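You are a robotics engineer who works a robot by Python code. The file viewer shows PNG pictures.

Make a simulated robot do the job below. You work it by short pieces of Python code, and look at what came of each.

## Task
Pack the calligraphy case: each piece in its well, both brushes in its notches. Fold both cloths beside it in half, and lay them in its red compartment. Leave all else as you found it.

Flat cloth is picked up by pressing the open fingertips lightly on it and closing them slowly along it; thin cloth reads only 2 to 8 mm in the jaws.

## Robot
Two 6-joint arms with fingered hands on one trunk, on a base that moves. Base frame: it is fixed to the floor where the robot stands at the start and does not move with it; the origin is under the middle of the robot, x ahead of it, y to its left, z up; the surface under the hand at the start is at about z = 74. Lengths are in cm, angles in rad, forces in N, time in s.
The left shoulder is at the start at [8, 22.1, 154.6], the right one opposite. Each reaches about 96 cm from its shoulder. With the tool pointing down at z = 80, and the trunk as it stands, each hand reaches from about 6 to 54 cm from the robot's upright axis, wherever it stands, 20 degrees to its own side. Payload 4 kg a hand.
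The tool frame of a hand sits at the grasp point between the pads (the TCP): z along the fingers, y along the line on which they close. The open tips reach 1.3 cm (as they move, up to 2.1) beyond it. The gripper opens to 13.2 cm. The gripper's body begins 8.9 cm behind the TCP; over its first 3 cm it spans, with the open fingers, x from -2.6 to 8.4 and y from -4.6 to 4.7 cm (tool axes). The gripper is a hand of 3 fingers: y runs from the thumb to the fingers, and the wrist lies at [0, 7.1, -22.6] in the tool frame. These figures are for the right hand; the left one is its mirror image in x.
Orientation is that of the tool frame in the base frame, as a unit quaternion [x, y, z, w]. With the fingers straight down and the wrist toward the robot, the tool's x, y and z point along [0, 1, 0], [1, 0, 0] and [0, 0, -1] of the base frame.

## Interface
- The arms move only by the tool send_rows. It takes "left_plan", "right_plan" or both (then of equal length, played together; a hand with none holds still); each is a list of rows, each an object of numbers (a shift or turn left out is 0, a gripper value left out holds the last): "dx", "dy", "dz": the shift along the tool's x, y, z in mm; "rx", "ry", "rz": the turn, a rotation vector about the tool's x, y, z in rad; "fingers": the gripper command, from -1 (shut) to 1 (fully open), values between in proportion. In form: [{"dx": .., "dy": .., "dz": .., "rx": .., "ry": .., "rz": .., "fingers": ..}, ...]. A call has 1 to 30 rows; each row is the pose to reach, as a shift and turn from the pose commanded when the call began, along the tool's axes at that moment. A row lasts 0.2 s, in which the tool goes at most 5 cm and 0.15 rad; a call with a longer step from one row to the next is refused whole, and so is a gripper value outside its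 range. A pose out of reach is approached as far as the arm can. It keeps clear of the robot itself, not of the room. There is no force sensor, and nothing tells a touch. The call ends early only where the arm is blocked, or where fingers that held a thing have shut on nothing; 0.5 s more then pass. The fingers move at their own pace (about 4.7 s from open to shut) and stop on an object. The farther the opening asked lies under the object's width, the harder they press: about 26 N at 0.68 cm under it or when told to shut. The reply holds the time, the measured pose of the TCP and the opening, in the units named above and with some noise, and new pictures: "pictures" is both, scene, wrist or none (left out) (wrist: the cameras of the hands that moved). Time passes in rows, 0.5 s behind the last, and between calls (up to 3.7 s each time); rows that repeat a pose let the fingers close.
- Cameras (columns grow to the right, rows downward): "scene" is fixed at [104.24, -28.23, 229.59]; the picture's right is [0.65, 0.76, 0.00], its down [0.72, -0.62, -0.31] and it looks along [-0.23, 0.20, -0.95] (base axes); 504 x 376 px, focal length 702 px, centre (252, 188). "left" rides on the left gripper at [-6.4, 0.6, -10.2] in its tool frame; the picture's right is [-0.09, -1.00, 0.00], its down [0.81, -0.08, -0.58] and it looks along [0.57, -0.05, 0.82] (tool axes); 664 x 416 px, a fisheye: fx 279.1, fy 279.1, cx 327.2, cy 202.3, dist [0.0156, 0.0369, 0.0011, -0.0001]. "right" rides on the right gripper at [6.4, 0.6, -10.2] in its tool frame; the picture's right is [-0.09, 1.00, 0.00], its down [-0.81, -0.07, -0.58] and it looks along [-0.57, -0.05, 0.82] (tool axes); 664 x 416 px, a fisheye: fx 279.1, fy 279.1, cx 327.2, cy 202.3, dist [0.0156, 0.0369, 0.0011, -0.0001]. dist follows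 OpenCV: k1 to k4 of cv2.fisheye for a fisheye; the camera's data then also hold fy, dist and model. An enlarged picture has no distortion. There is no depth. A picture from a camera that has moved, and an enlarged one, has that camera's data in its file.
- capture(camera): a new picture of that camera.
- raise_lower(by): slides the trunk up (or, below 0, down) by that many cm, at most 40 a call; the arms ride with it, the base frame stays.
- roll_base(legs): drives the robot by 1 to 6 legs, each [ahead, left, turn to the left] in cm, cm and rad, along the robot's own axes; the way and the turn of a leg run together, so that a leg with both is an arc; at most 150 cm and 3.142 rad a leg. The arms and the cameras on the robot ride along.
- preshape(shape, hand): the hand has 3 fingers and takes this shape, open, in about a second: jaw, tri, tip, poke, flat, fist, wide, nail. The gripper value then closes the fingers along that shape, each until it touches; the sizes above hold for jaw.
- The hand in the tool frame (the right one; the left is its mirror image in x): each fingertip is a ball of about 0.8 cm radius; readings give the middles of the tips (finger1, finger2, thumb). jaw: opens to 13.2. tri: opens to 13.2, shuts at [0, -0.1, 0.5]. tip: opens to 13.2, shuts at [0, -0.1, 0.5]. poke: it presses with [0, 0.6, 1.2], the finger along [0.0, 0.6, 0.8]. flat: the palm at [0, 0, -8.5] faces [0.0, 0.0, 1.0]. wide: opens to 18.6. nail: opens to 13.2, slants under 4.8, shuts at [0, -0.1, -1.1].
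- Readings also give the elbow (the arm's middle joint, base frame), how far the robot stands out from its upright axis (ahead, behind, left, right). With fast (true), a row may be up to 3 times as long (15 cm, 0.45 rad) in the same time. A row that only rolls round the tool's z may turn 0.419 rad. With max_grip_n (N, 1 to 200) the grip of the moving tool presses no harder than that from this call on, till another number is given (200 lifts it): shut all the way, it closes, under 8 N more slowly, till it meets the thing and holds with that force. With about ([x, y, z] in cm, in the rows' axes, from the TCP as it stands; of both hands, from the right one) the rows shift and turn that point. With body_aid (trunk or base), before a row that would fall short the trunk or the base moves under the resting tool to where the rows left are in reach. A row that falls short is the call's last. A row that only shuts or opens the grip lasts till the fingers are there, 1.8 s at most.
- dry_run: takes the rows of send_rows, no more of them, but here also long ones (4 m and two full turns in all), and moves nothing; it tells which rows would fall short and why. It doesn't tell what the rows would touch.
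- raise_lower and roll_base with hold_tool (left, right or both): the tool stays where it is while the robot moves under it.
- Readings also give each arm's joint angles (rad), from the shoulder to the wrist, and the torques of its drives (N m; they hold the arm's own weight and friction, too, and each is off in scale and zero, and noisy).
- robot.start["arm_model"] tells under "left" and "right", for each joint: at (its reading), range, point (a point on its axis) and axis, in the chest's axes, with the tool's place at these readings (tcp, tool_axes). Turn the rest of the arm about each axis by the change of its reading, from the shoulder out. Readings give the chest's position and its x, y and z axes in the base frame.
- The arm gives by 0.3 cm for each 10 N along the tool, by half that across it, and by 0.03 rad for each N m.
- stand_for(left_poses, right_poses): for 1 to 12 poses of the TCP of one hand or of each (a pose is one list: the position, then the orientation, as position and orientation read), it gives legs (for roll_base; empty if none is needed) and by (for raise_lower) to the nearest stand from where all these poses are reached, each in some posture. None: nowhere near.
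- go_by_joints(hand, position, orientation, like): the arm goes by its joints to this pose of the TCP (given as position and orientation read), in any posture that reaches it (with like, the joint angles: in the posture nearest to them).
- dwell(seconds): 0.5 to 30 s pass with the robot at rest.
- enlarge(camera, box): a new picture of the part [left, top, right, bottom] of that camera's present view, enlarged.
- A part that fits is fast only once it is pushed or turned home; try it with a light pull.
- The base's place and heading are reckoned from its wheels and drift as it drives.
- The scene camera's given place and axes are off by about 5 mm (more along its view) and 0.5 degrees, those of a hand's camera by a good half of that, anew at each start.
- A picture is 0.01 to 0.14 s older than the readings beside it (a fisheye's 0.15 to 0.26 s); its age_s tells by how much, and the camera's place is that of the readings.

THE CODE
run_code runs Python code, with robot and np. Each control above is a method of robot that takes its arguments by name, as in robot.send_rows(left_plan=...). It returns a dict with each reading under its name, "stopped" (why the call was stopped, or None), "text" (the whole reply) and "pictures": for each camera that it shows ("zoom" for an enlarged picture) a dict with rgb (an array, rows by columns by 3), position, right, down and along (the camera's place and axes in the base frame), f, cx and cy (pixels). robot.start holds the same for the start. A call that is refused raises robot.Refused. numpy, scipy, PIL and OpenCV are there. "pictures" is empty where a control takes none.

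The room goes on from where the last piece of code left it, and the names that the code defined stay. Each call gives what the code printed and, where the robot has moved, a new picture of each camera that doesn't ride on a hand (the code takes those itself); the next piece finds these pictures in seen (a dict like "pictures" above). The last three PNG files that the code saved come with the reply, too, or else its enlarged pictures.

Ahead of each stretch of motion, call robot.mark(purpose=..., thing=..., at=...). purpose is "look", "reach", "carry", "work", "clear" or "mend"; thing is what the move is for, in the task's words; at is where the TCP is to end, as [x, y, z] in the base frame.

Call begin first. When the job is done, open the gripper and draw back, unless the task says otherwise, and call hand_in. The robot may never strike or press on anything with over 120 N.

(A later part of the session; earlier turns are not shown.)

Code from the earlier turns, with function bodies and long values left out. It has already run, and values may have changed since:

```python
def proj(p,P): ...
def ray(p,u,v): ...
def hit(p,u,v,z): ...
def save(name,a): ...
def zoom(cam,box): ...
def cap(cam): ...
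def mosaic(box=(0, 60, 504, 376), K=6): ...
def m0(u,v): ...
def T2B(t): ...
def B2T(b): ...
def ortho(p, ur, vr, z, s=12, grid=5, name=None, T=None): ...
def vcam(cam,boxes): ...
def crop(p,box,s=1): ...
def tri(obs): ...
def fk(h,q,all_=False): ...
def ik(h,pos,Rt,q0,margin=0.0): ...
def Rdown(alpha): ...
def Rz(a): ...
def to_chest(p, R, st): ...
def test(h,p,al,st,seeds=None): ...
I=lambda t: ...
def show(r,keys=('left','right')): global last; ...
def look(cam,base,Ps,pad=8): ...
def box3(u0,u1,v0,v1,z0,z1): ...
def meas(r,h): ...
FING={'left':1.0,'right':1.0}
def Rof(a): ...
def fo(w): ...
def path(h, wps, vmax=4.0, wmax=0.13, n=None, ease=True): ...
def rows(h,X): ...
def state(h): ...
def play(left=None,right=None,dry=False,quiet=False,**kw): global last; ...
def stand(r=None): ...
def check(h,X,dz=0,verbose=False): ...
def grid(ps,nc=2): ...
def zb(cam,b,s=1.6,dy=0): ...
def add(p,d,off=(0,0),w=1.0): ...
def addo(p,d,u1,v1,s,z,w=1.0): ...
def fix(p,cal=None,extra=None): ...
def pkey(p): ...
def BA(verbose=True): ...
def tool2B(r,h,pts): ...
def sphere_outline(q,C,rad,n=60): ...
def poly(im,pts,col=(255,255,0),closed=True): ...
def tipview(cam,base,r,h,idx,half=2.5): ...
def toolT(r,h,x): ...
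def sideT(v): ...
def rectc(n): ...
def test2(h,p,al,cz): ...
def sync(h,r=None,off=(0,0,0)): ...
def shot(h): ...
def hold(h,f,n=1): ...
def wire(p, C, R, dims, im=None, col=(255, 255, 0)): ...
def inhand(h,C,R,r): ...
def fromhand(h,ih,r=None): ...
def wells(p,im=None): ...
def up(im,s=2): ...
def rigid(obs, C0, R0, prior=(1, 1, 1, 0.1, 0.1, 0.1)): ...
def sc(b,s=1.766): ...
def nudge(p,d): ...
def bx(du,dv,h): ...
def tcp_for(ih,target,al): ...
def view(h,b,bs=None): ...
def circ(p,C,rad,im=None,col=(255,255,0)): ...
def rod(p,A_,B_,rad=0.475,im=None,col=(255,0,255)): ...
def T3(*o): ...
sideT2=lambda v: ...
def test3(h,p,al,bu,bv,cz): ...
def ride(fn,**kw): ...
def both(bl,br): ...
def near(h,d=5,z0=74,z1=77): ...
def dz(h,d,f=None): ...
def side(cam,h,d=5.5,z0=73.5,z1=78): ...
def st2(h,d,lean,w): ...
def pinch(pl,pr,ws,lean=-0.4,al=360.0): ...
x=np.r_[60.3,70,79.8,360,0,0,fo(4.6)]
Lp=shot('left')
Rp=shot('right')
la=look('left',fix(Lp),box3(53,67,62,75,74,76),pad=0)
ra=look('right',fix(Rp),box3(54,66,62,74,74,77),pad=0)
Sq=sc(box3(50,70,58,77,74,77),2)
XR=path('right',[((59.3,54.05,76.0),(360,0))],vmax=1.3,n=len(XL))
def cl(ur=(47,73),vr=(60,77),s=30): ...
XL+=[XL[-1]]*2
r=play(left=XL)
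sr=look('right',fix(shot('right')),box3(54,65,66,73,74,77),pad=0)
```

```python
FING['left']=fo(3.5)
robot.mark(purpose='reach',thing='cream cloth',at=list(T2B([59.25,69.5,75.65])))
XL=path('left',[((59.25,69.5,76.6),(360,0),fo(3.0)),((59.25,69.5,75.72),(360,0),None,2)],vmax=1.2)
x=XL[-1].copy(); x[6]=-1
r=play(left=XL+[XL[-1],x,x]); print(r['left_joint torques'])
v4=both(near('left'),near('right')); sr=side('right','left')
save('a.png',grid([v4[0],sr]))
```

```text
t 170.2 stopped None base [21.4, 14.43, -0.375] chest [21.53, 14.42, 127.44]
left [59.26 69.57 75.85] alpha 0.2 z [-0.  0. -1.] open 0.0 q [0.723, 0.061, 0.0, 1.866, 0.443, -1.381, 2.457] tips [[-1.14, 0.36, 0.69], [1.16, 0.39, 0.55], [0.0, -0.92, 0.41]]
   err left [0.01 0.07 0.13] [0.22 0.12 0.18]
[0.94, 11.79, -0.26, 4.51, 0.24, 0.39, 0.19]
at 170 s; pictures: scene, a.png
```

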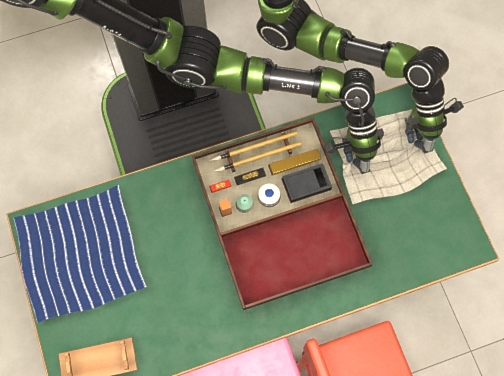

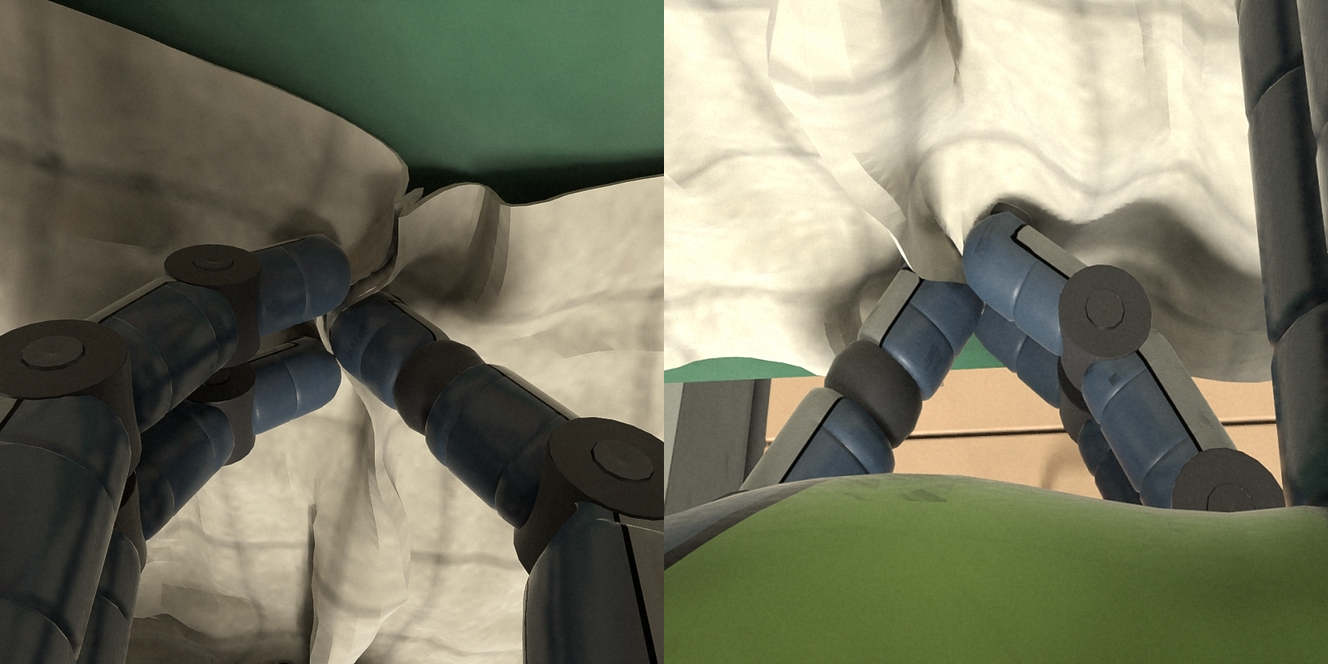

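```python
robot.mark(purpose='work',thing='cream cloth',at=list(T2B([60,54,89.5])))
XL=path('left',[((59.3,69.7,79.5),(360,0),None,1.5),((59.6,70.2,89.5),(360,0))],vmax=1.7); XR=path('right',[((59.4,54.0,79.5),(360,0),None,1.5),((59.6,53.9,89.5),(360,0))],vmax=1.7,n=len(XL))
r=play(XL,XR)
Lp=shot('left'); Rp=shot('right'); Sq=sc(box3(50,70,48,77,74,90),2)
la=look('left',fix(Lp),box3(53,66,55,75,74,89),pad=0); ra=look('right',fix(Rp),box3(53,66,49,69,74,89),pad=0)
save('a.png',grid([la,ra])); save('b.png',Sq['rgb'])
```

```text
t 173.1 stopped None base [21.4, 14.43, -0.375] chest [21.59, 14.43, 127.44]
left [59.6  70.22 89.49] alpha 0.2 z [-0. -0. -1.] open 0.0 q [0.73, 0.234, 0.0, 2.082, 0.447, -1.738, 2.62] tips [[-1.14, 0.36, 0.69], [1.16, 0.39, 0.55], [0.0, -0.92, 0.41]]
right [59.54 53.91 89.3 ] alpha 0.2 z [ 0.  0. -1.] open 0.17 q [-1.072, 0.77, 0.0, 1.171, -0.6, -1.553, -2.182] tips [[1.18, 0.59, 0.27], [-1.24, 0.52, 0.33], [0.04, -0.57, 0.21]]
   err left [-0.    0.02 -0.01] [-0.03  0.16  0.18]
   err right [-0.06  0.01 -0.2 ] [ 0.19 -0.13  0.18]
at 174 s; pictures: scene, a.png, b.png
```

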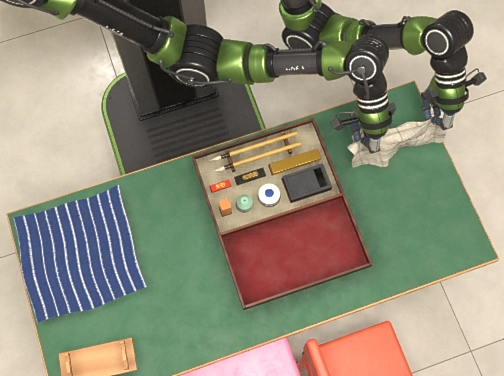

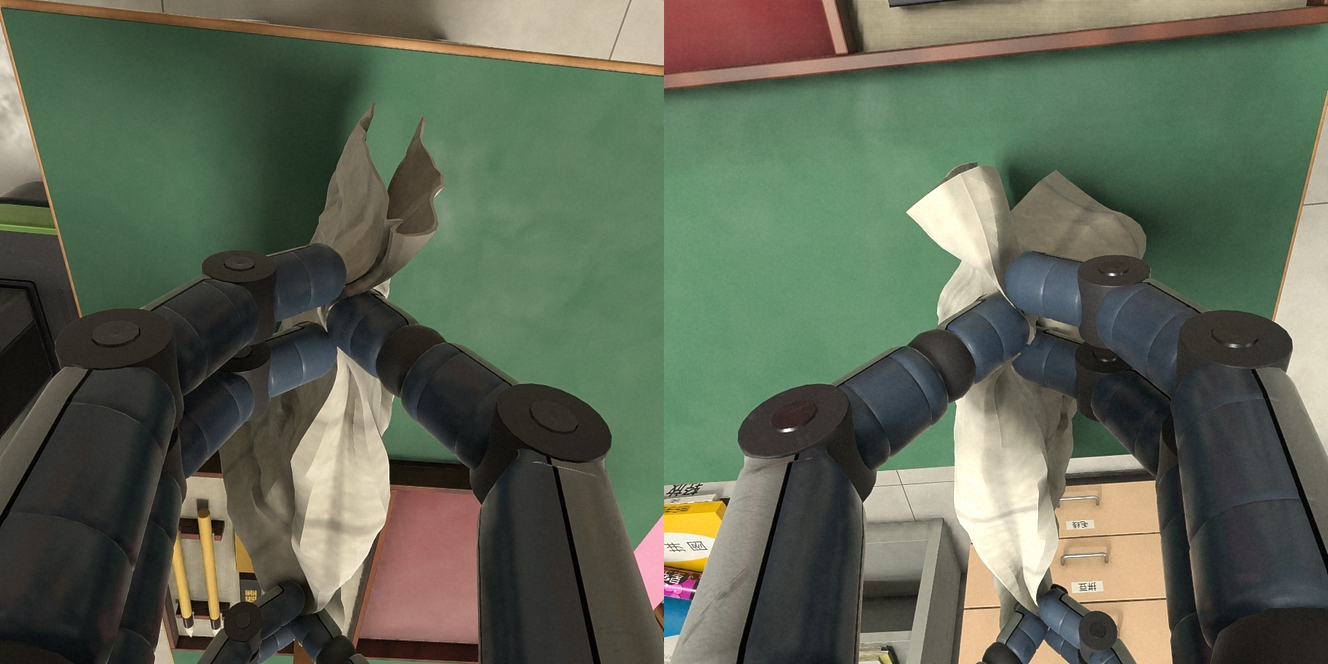

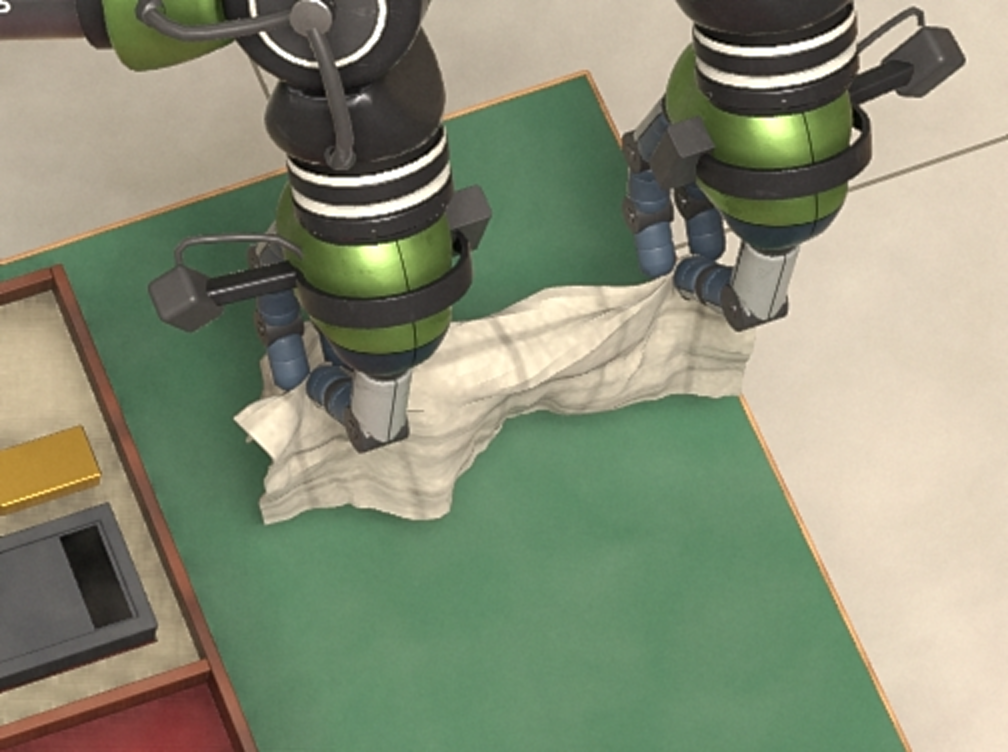

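```python
print('far left',T3((la,422,117),(Sq,742,397)))
q=fix(la)
for nm,px in dict(nearL=(372,104),farL=(422,117)).items(): print(nm,[B2T(hit(q,*px,z)) for z in (77,78,79)])
q=fix(ra); print('nearR',[B2T(hit(q,394,171,z)) for z in (77,78,79)])
q=fix(Sq); print('farR',[B2T(hit(q,266,524,z)) for z in (77,78,79)])
robot.mark(purpose='carry',thing='cream cloth',at=list(T2B([85,25.1,90.5])))
XL=path('left',[((68,67,91),(360,0)),((85,54.3,90.5),(360,8))],vmax=2.8); XR=path('right',[((68,50.7,91.15),(360,0)),((85,38,90.65),(360,8))],vmax=2.8,n=len(XL))
check('left',XL); check('right',XR)
```

```text
far left (array([63.07, 74.04, 78.87]), array([0.18, 0.18]))
nearL [array([61.01, 73.97, 77.  ]), array([60.94, 74.09, 78.  ]), array([60.86, 74.22, 79.  ])]
farL [array([63.25, 73.67, 77.  ]), array([63.08, 73.81, 78.  ]), array([62.9 , 73.94, 79.  ])]
nearR [array([57.63, 53.06, 77.  ]), array([57.68, 52.81, 78.  ]), array([57.73, 52.55, 79.  ])]
farR [array([61.32, 52.54, 77.  ]), array([61.62, 52.28, 78.  ]), array([61.92, 52.02, 79.  ])]
left n 13 worst 0.0 min [ 0.2   0.25  0.    1.58  0.16 -1.73  2.63] max [ 0.71  0.54  0.    2.06  0.43 -1.3   2.96]
right n 13 worst 0.0 min [-1.05  0.79  0.    0.96 -0.59 -1.54 -2.47] max [-0.64  0.9   0.    1.14 -0.5  -1.16 -2.19]
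at 174 s; pictures: none, as the robot has not moved
```

```python
r=play(XL,XR)
r=ride(robot.roll_base,legs=[[0,-12.9,0]])
Lp=shot('left'); Rp=shot('right'); Sq=sc(box3(66,90,17,50,74,90),2)
a=ortho(fix(Lp),(62,92),(15,52),76.3,s=17,grid=2); b=ortho(fix(Rp),(62,92),(15,52),76.3,s=17,grid=2)
save('a.png',grid([a,b,Lp['rgb'],Rp['rgb']])[:930]); save('b.png',Sq['rgb'])
```

```text
t 177.6 stopped None base [21.4, 14.43, -0.375] chest [21.72, 14.27, 127.44]
left [85.06 54.26 90.5 ] alpha 0.1 z [ 0.13 -0.   -0.99] open 0.0 q [0.206, 0.534, 0.0, 1.6, 0.159, -1.312, 2.962] tips [[-1.14, 0.36, 0.69], [1.16, 0.39, 0.55], [0.0, -0.92, 0.41]]
right [84.97 38.07 90.49] alpha 0.4 z [ 0.14  0.   -0.99] open 0.17 q [-0.642, 0.86, 0.0, 1.0, -0.503, -1.175, -2.475] tips [[1.18, 0.59, 0.27], [-1.24, 0.52, 0.33], [0.04, -0.57, 0.21]]
   err left [ 0.06 -0.04  0.  ] [-0.21  0.37  0.11]
   err right [-0.03  0.07 -0.16] [-0.04 -0.17  0.38]
t 179.8 stopped None base [16.43, 2.29, -0.372] chest [16.89, 2.2, 127.44]
left [85.03 41.13 90.44] alpha -0.0 z [ 0.14 -0.   -0.99] open 0.0 q [0.208, 0.531, 0.0, 1.604, 0.159, -1.311, 2.962] tips [[-1.14, 0.36, 0.69], [1.16, 0.39, 0.55], [0.0, -0.92, 0.41]]
right [85.   24.94 90.49] alpha 0.1 z [ 0.14  0.   -0.99] open 0.17 q [-0.641, 0.862, 0.0, 0.998, -0.501, -1.173, -2.473] tips [[1.18, 0.59, 0.27], [-1.24, 0.52, 0.33], [0.04, -0.57, 0.21]]
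base T [14.44  8.16  0.  ] 0.2195280094382671
at 180 s; pictures: scene, a.png, b.png
```

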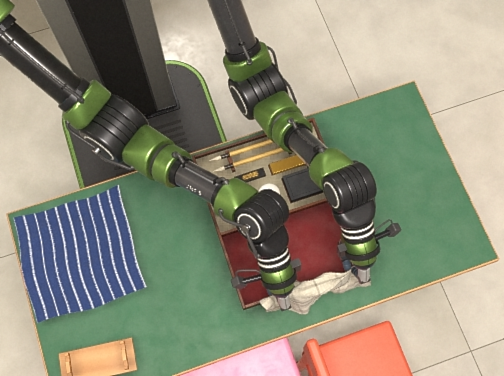

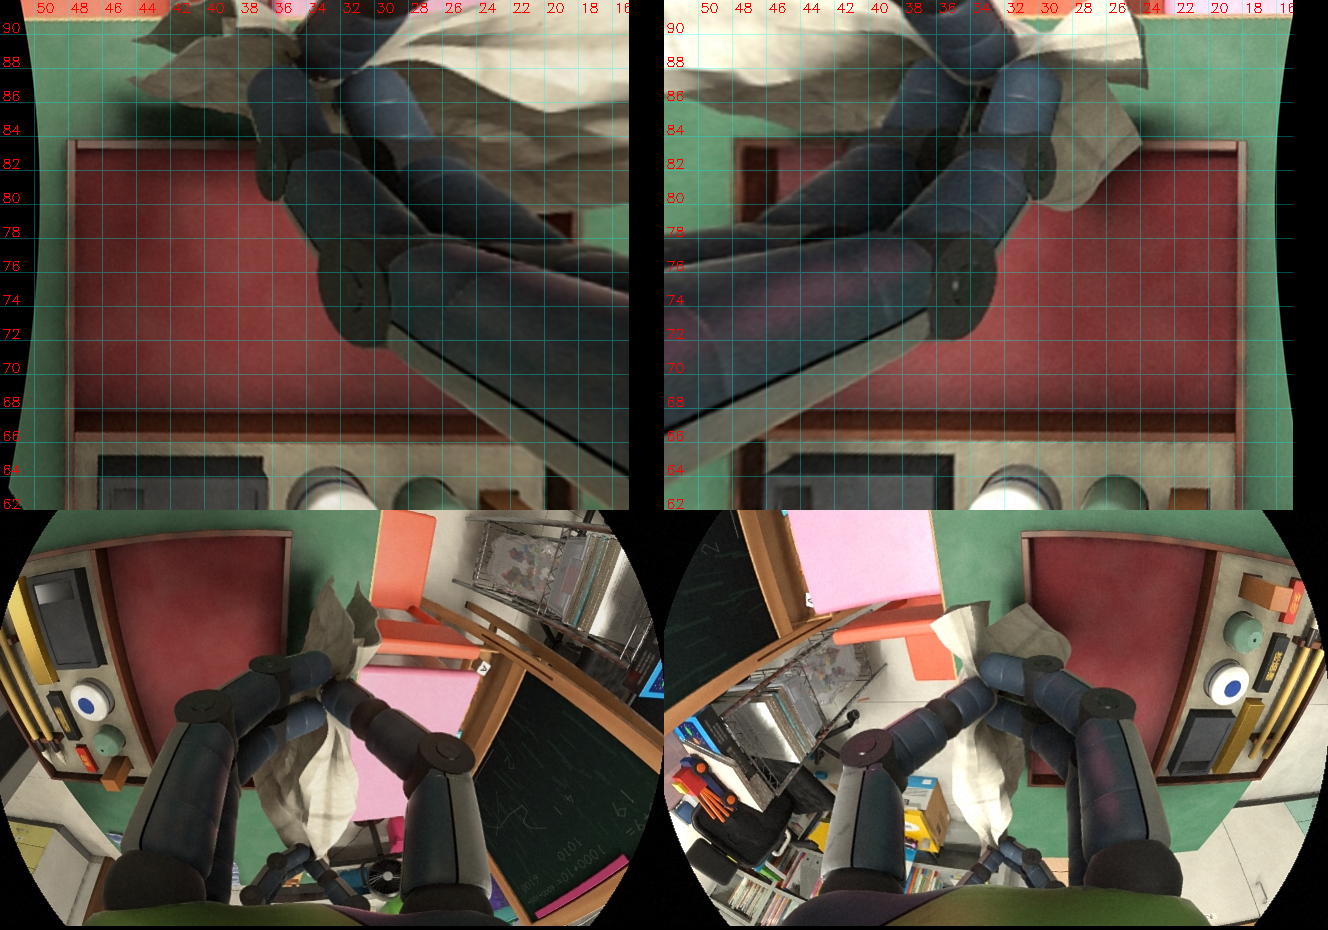

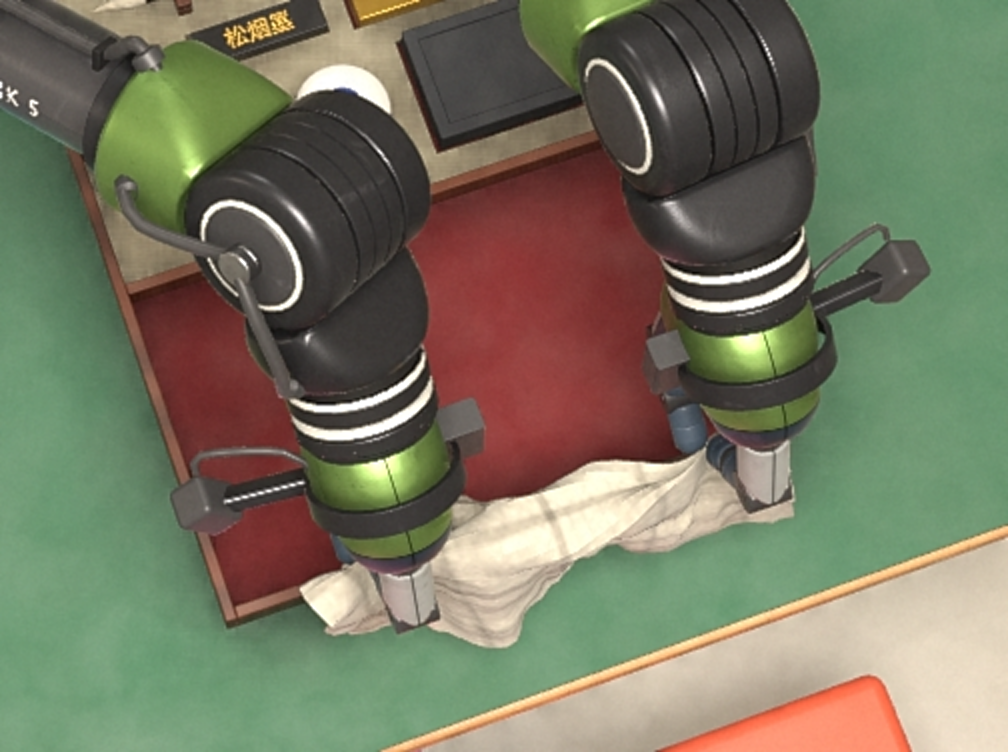

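```python
def two(wps,vl,vr,**kw):
    XL=path('left',[((w[0],vl,w[1]),(360,w[2]))+tuple(w[3:]) for w in wps],**kw)
    XR=path('right',[((w[0],vr,w[1]+0.15),(360,w[2]))+tuple(w[3:]) for w in wps],n=len(XL),**kw)
    if len(XR)>len(XL): XL=path('left',[((w[0],vl,w[1]),(360,w[2]))+tuple(w[3:]) for w in wps],n=len(XR),**kw)
    check('left',XL); check('right',XR); return XL,XR
robot.mark(purpose='carry',thing='cream cloth',at=list(T2B([71,24.9,76.5])))
XL,XR=two([(87.6,89,12),(88,86.2,13),(84,85.6,12),(80,84,11),(77,81.7,10)],41.2,24.85,vmax=1.4)
r=play(XL,XR)
def comp(name='b.png'):
    Sq=sc(box3(66,88,17,50,74,80),2.2); save(name,Sq['rgb']); return Sq
def handviews(b,name='a.png'):
    Lp=shot('left'); Rp=shot('right')
    la=look('left',fix(Lp),b,pad=0); ra=look('right',fix(Rp),b,pad=0); save(name,grid([la,ra])); return la,ra,Lp,Rp
hv=handviews(box3(70,86,24,43,74,80)); Sq=comp()
```

```text
left n 15 worst 0.0 min [ 0.2   0.23  0.    1.47  0.16 -1.28  2.9 ] max [ 0.25  0.54  0.    1.77  0.2  -1.08  2.96]
right n 15 worst 0.0 min [-0.73  0.6   0.    0.78 -0.61 -1.15 -2.46] max [-0.63  0.9   0.    1.21 -0.51 -0.95 -2.35]
t 183.9 stopped None base [16.44, 2.3, -0.372] chest [16.77, 2.18, 127.44]
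left [77.05 41.1  81.79] alpha 0.2 z [ 0.17 -0.   -0.98] open 0.0 q [0.248, 0.229, 0.0, 1.782, 0.206, -1.161, 2.904] tips [[-1.14, 0.36, 0.69], [1.16, 0.39, 0.55], [0.0, -0.92, 0.41]]
right [76.98 24.85 81.67] alpha 0.5 z [ 0.18  0.01 -0.98] open 0.17 q [-0.73, 0.586, 0.0, 1.223, -0.588, -1.147, -2.36] tips [[1.18, 0.59, 0.27], [-1.24, 0.52, 0.33], [0.04, -0.57, 0.21]]
   err left [ 0.05 -0.1   0.09] [-0.27  0.05  0.17]
   err right [-0.02  0.   -0.18] [ 0.24 -0.19  0.53]
at 184 s; pictures: scene, a.png, b.png
```

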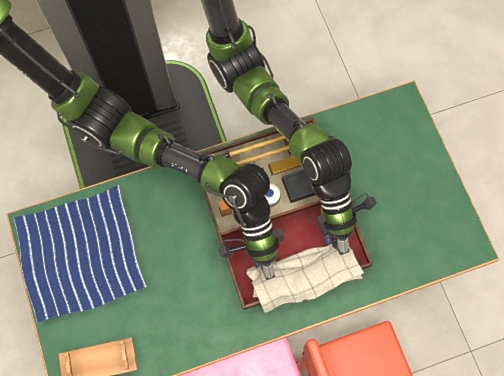

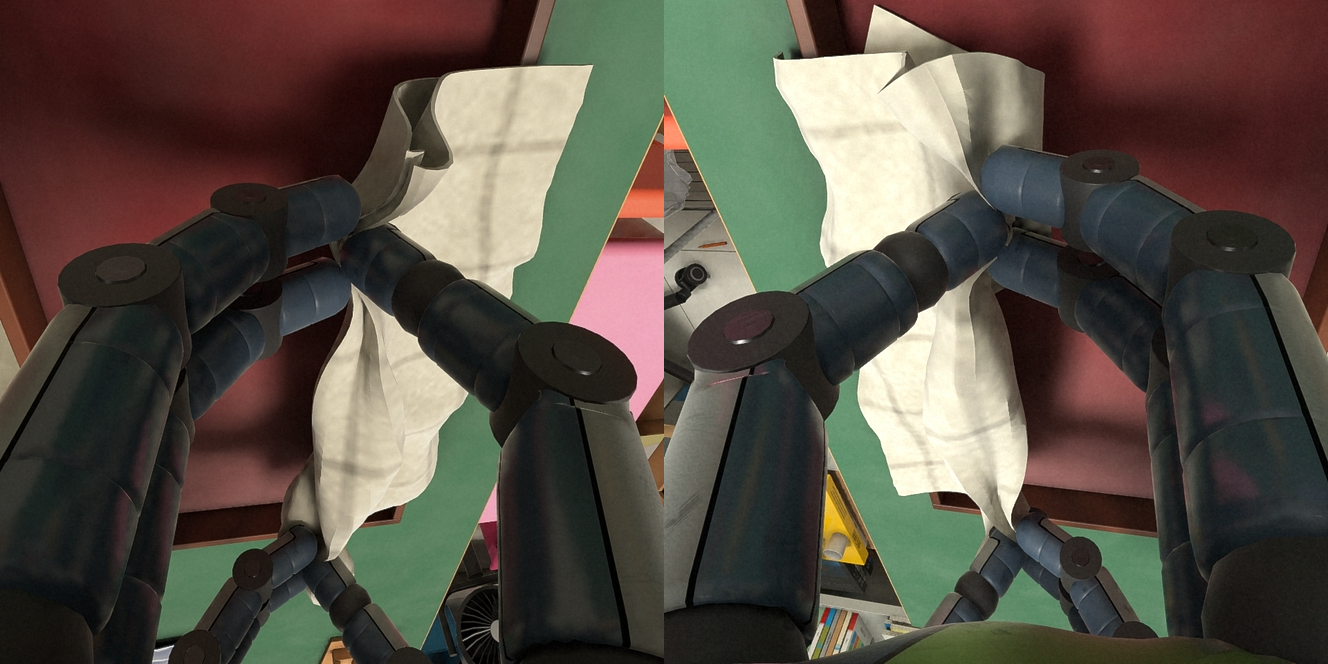

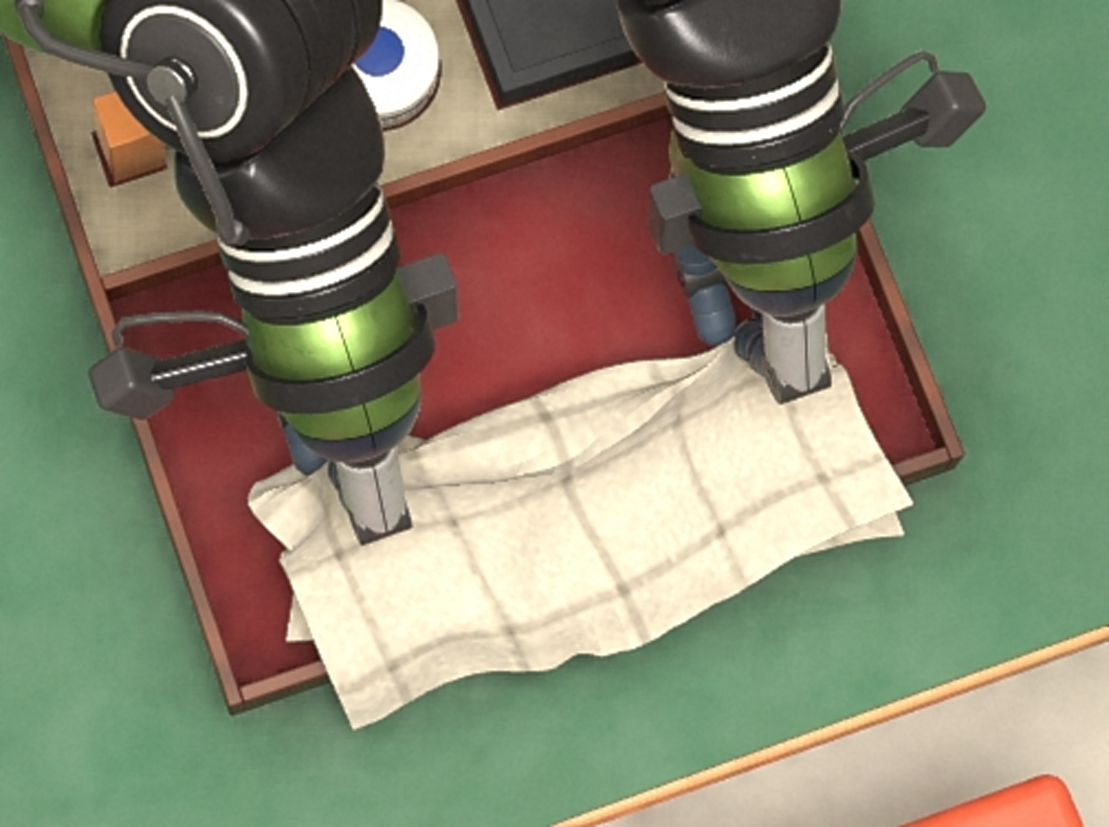

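```python
XL,XR=two([(73.8,79,9),(71.6,77.2,8),(70.7,76.7,8)],41.2,24.85,vmax=1.0)
r=play(XL,XR); print(r['left_joint torques'],r['right_joint torques'])
hv=handviews(box3(66,84,24,43,74,77)); Sq=comp()
```

```text
left n 11 worst 0.0 min [ 0.25  0.07  0.    1.77  0.21 -1.15  2.84] max [ 0.28  0.23  0.    1.84  0.23 -1.1   2.89]
right n 11 worst 0.0 min [-0.79  0.46  0.    1.21 -0.61 -1.17 -2.35] max [-0.73  0.6   0.    1.29 -0.59 -1.15 -2.28]
t 186.6 stopped None base [16.44, 2.3, -0.372] chest [16.72, 2.18, 127.44]
left [70.69 41.04 76.73] alpha 0.1 z [ 0.14  0.   -0.99] open 0.0 q [0.279, 0.056, 0.0, 1.861, 0.227, -1.105, 2.85] tips [[-1.14, 0.36, 0.69], [1.16, 0.39, 0.55], [0.0, -0.92, 0.41]]
right [70.7  24.84 76.62] alpha 0.4 z [ 0.14  0.01 -0.99] open 0.17 q [-0.798, 0.452, 0.0, 1.309, -0.613, -1.166, -2.279] tips [[1.18, 0.59, 0.27], [-1.24, 0.52, 0.33], [0.04, -0.57, 0.21]]
   err left [-0.01 -0.16  0.03] [0.11 0.01 0.13]
   err right [-0.   -0.01 -0.23] [ 0.21 -0.21  0.46]
[2.01, 13.82, 0.05, 6.21, 0.19, 0.81, -0.05] [0.09, 15.09, -0.81, 7.1, -0.44, 0.33, 0.14]
at 187 s; pictures: scene, a.png, b.png
```

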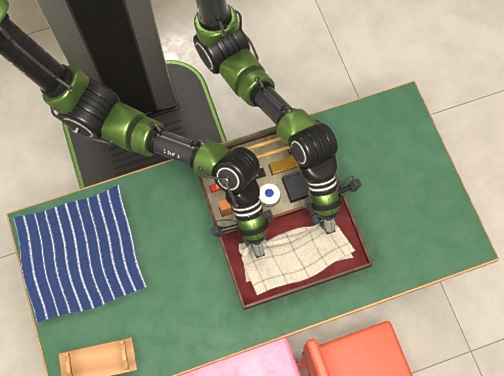

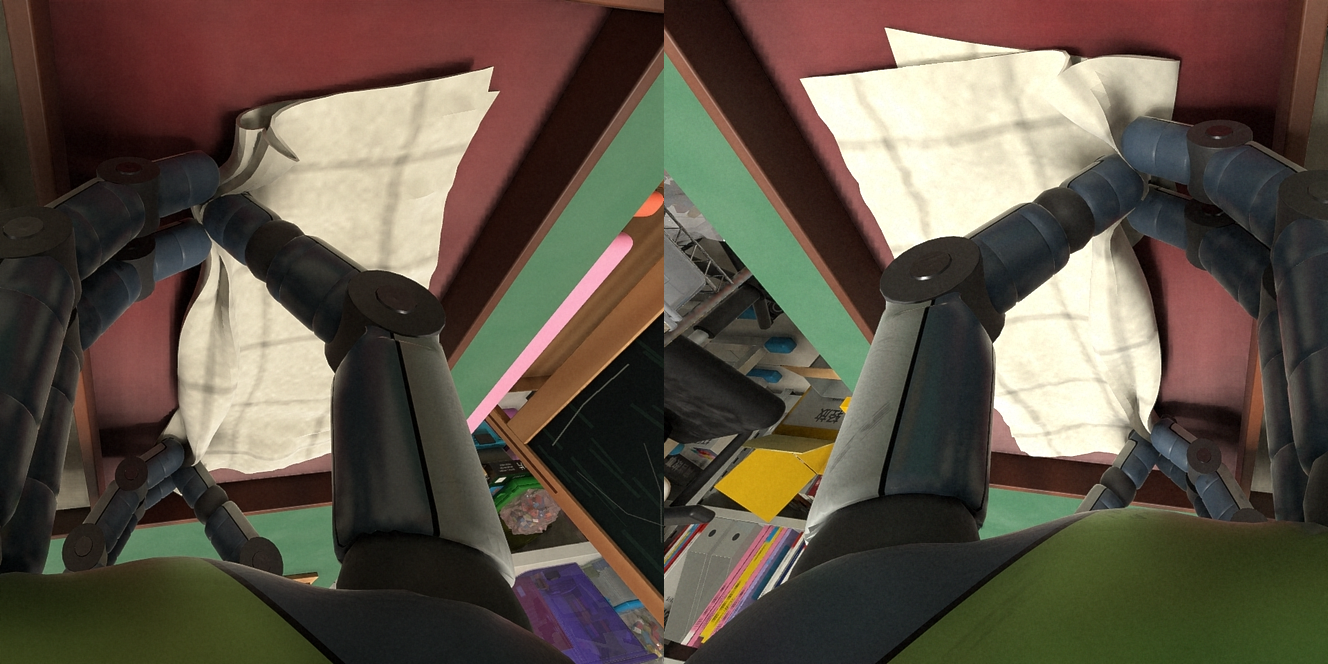

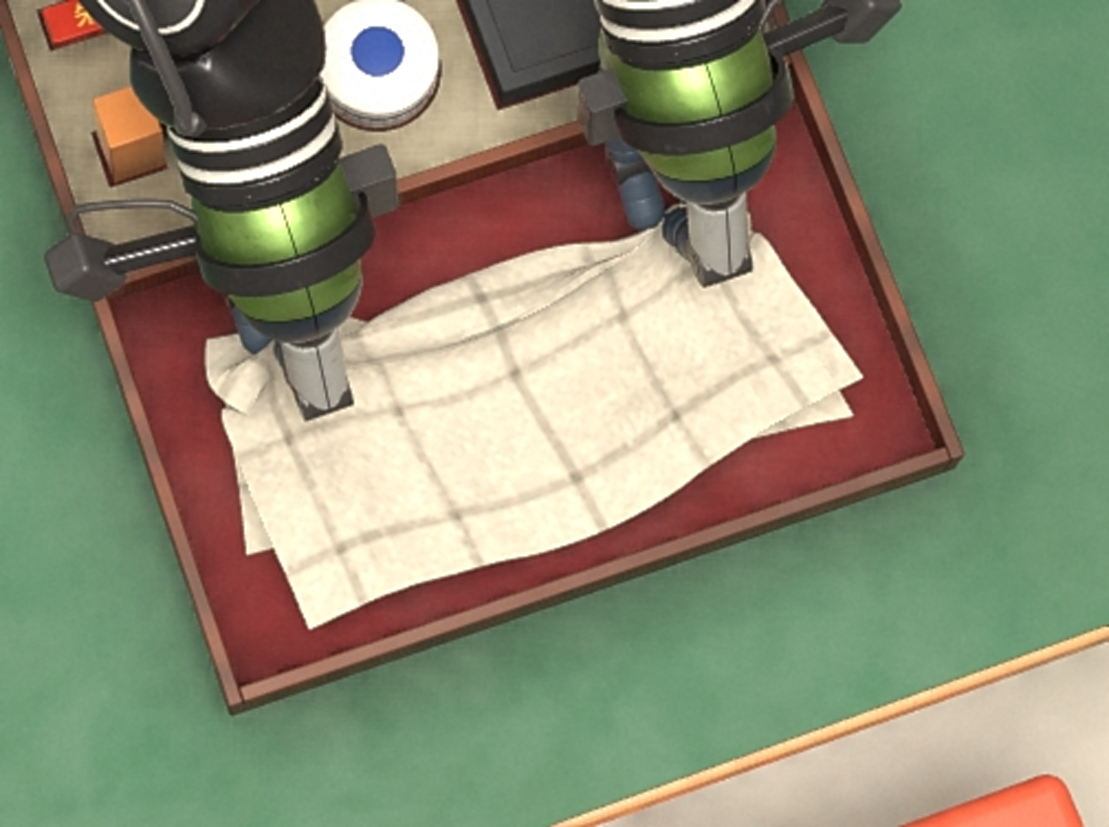

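```python
Rp=hv[3]; Lp=hv[2]
ra=look('right',fix(Rp),box3(67,83,19,27,74,76.5),pad=0); la=look('left',fix(Lp),box3(67,83,39,47,74,76.5),pad=0); lb=look('left',fix(Lp),box3(66,76,20,30,74,77),pad=0)
save('a.png',grid([la,ra,lb,look('right',fix(Rp),box3(67,74,19.5,26,74,76.5),pad=0)]))
save('b.png',ortho(fix(Sq),(64,86),(16,50),74.8,s=34,grid=2))
```

```text
at 187 s; pictures: a.png, b.png
```

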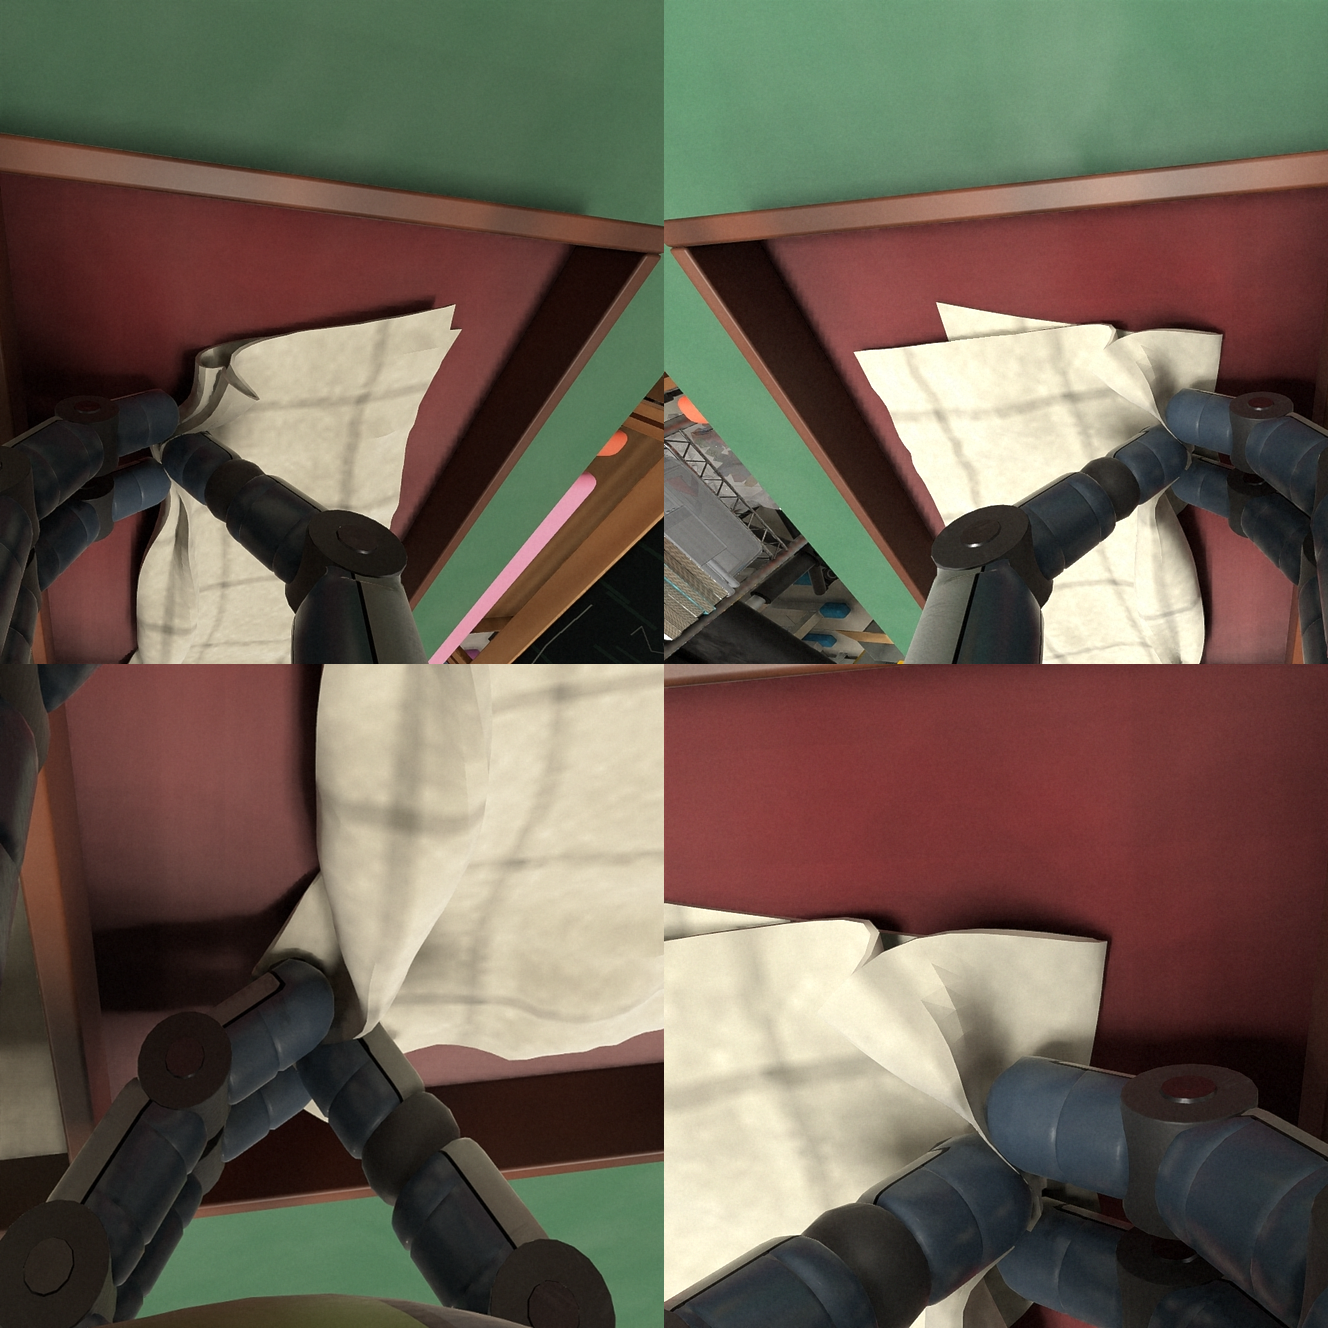

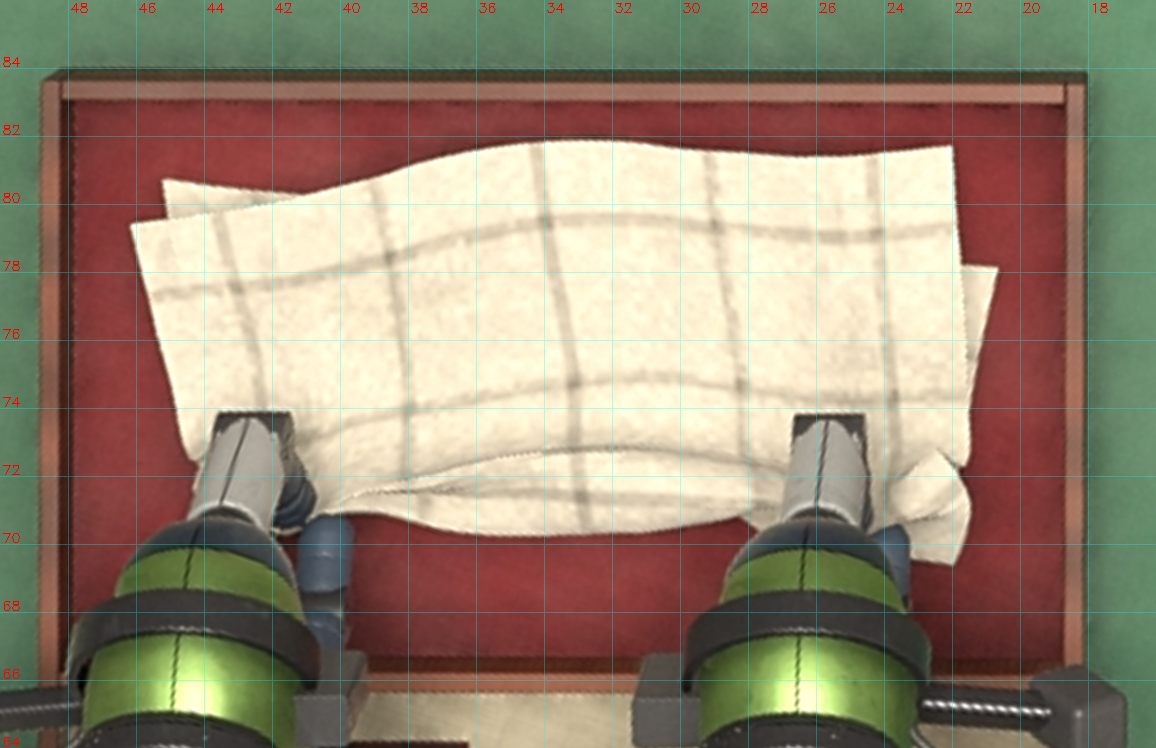

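```python
XR=path('right',[((69.6,24.8,77.3),(360,-2)),((68.7,24.75,77.4),(360,-11))],vmax=0.5,wmax=0.06)
XL=path('left',[((69.8,41.3,76.8),(360,-5))],vmax=0.5,wmax=0.06,n=len(XR))
check('left',XL); check('right',XR)
r=play(XL,XR); print(r['left_joint torques'],r['right_joint torques'])
def cview():
    Lp=shot('left'); Rp=shot('right')
    ra=look('right',fix(Rp),box3(66,81,19.5,27,74,76.5),pad=0); la=look('left',fix(Lp),box3(66,81,39,46.5,74,76.5),pad=0)
    save('a.png',grid([la,ra])); Sq=sc(box3(65,86,17,50,74,77),2.2); save('b.png',ortho(fix(Sq),(64,86),(16,50),74.8,s=34,grid=2)); return la,ra,Sq
cv_=cview()
```

```text
left n 8 worst 0.0 min [ 0.26  0.07  0.    1.75  0.15 -1.34  2.85] max [ 0.28  0.18  0.    1.84  0.23 -1.12  2.9 ]
right n 8 worst 0.0 min [-0.79  0.47  0.    1.16 -0.59 -1.37 -2.41] max [-0.73  0.59  0.    1.29 -0.33 -1.18 -2.29]
t 188.6 stopped None base [16.44, 2.3, -0.372] chest [16.76, 2.18, 127.44]
left [69.79 41.15 76.84] alpha -0.0 z [-0.09 -0.   -1.  ] open 0.0 q [0.257, 0.173, 0.0, 1.773, 0.15, -1.349, 2.899] tips [[-1.14, 0.36, 0.69], [1.16, 0.39, 0.55], [0.0, -0.92, 0.41]]
right [68.69 24.77 77.22] alpha 0.4 z [-0.18  0.   -0.98] open 0.17 q [-0.73, 0.578, 0.0, 1.185, -0.335, -1.368, -2.416] tips [[1.18, 0.59, 0.27], [-1.24, 0.52, 0.33], [0.04, -0.57, 0.21]]
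   err left [-0.01 -0.15  0.04] [-0.21 -0.01  0.  ]
   err right [-0.01  0.02 -0.18] [ 0.33 -0.37  0.38]
[1.81, 17.07, 0.23, 5.07, -0.32, 0.74, -0.11] [1.01, 16.63, -0.72, 6.73, -0.46, -0.14, -0.02]
at 189 s; pictures: scene, a.png, b.png
```

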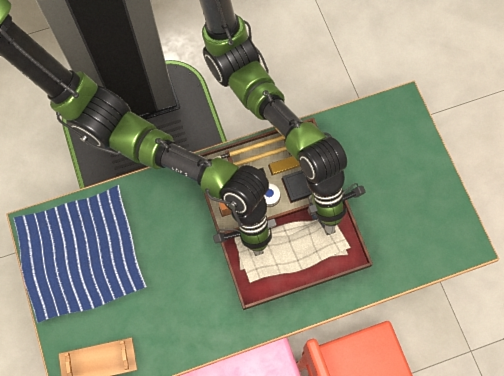

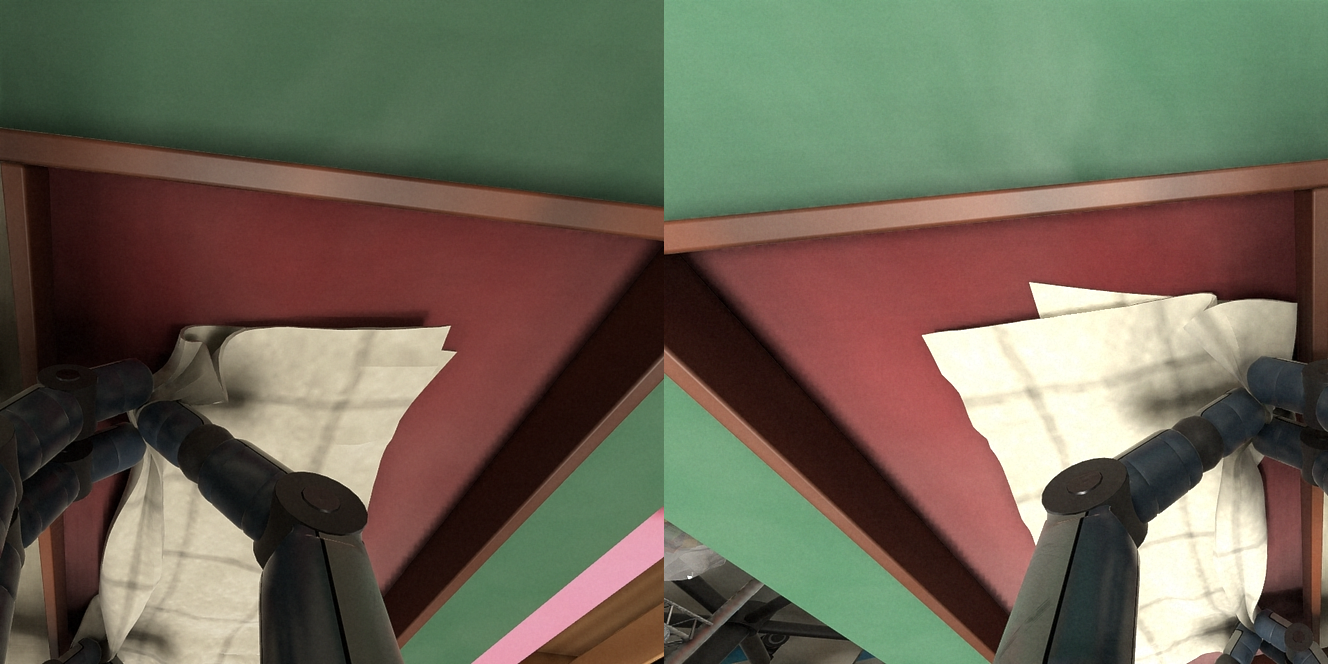

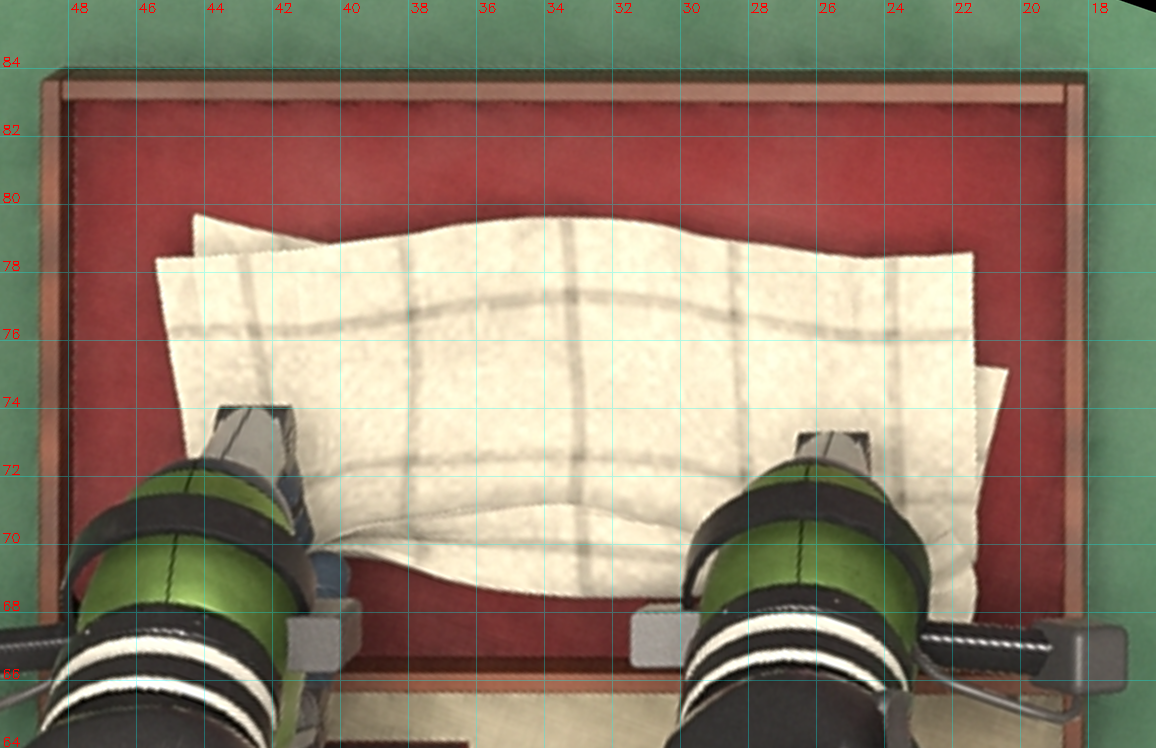

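```python
robot.mark(purpose='mend',thing='cream cloth',at=list(T2B([88.5,24.8,87.5])))
XL,XR=two([(71.5,81.5,-3),(75,87.5,2),(81,90.3,7),(87,89.6,12),(88.7,87.3,14)],41.35,24.7,vmax=1.9)
r=play(XL,XR)
Lp=shot('left'); Rp=shot('right'); Sq=sc(box3(80,93,17,50,74,88),2.2)
la=look('left',fix(Lp),box3(81,94,26,46,74,86),pad=0); ra=look('right',fix(Rp),box3(81,94,20,40,74,86),pad=0)
save('a.png',grid([la,ra])); save('b.png',Sq['rgb'])
```

```text
left n 17 worst 0.0 min [ 0.2   0.19  0.    1.45  0.15 -1.47  2.9 ] max [ 0.26  0.54  0.    1.85  0.19 -1.06  2.95]
right n 17 worst 0.0 min [-0.73  0.59  0.    0.77 -0.62 -1.39 -2.49] max [-0.62  0.92  0.    1.3  -0.35 -0.94 -2.34]
t 192.5 stopped None base [16.44, 2.3, -0.372] chest [16.87, 2.16, 127.44]
left [88.72 41.26 87.31] alpha 0.0 z [ 0.24  0.   -0.97] open 0.0 q [0.204, 0.525, 0.0, 1.478, 0.183, -1.079, 2.932] tips [[-1.14, 0.36, 0.69], [1.16, 0.39, 0.55], [0.0, -0.92, 0.41]]
right [88.69 24.8  87.34] alpha 0.3 z [ 0.24  0.   -0.97] open 0.17 q [-0.627, 0.892, 0.0, 0.813, -0.613, -0.955, -2.36] tips [[1.18, 0.59, 0.27], [-1.24, 0.52, 0.33], [0.04, -0.57, 0.21]]
   err left [ 0.02 -0.09  0.01] [0.06 0.21 0.04]
   err right [-0.01  0.1  -0.11] [ 0.08 -0.11  0.36]
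at 193 s; pictures: scene, a.png, b.png
```

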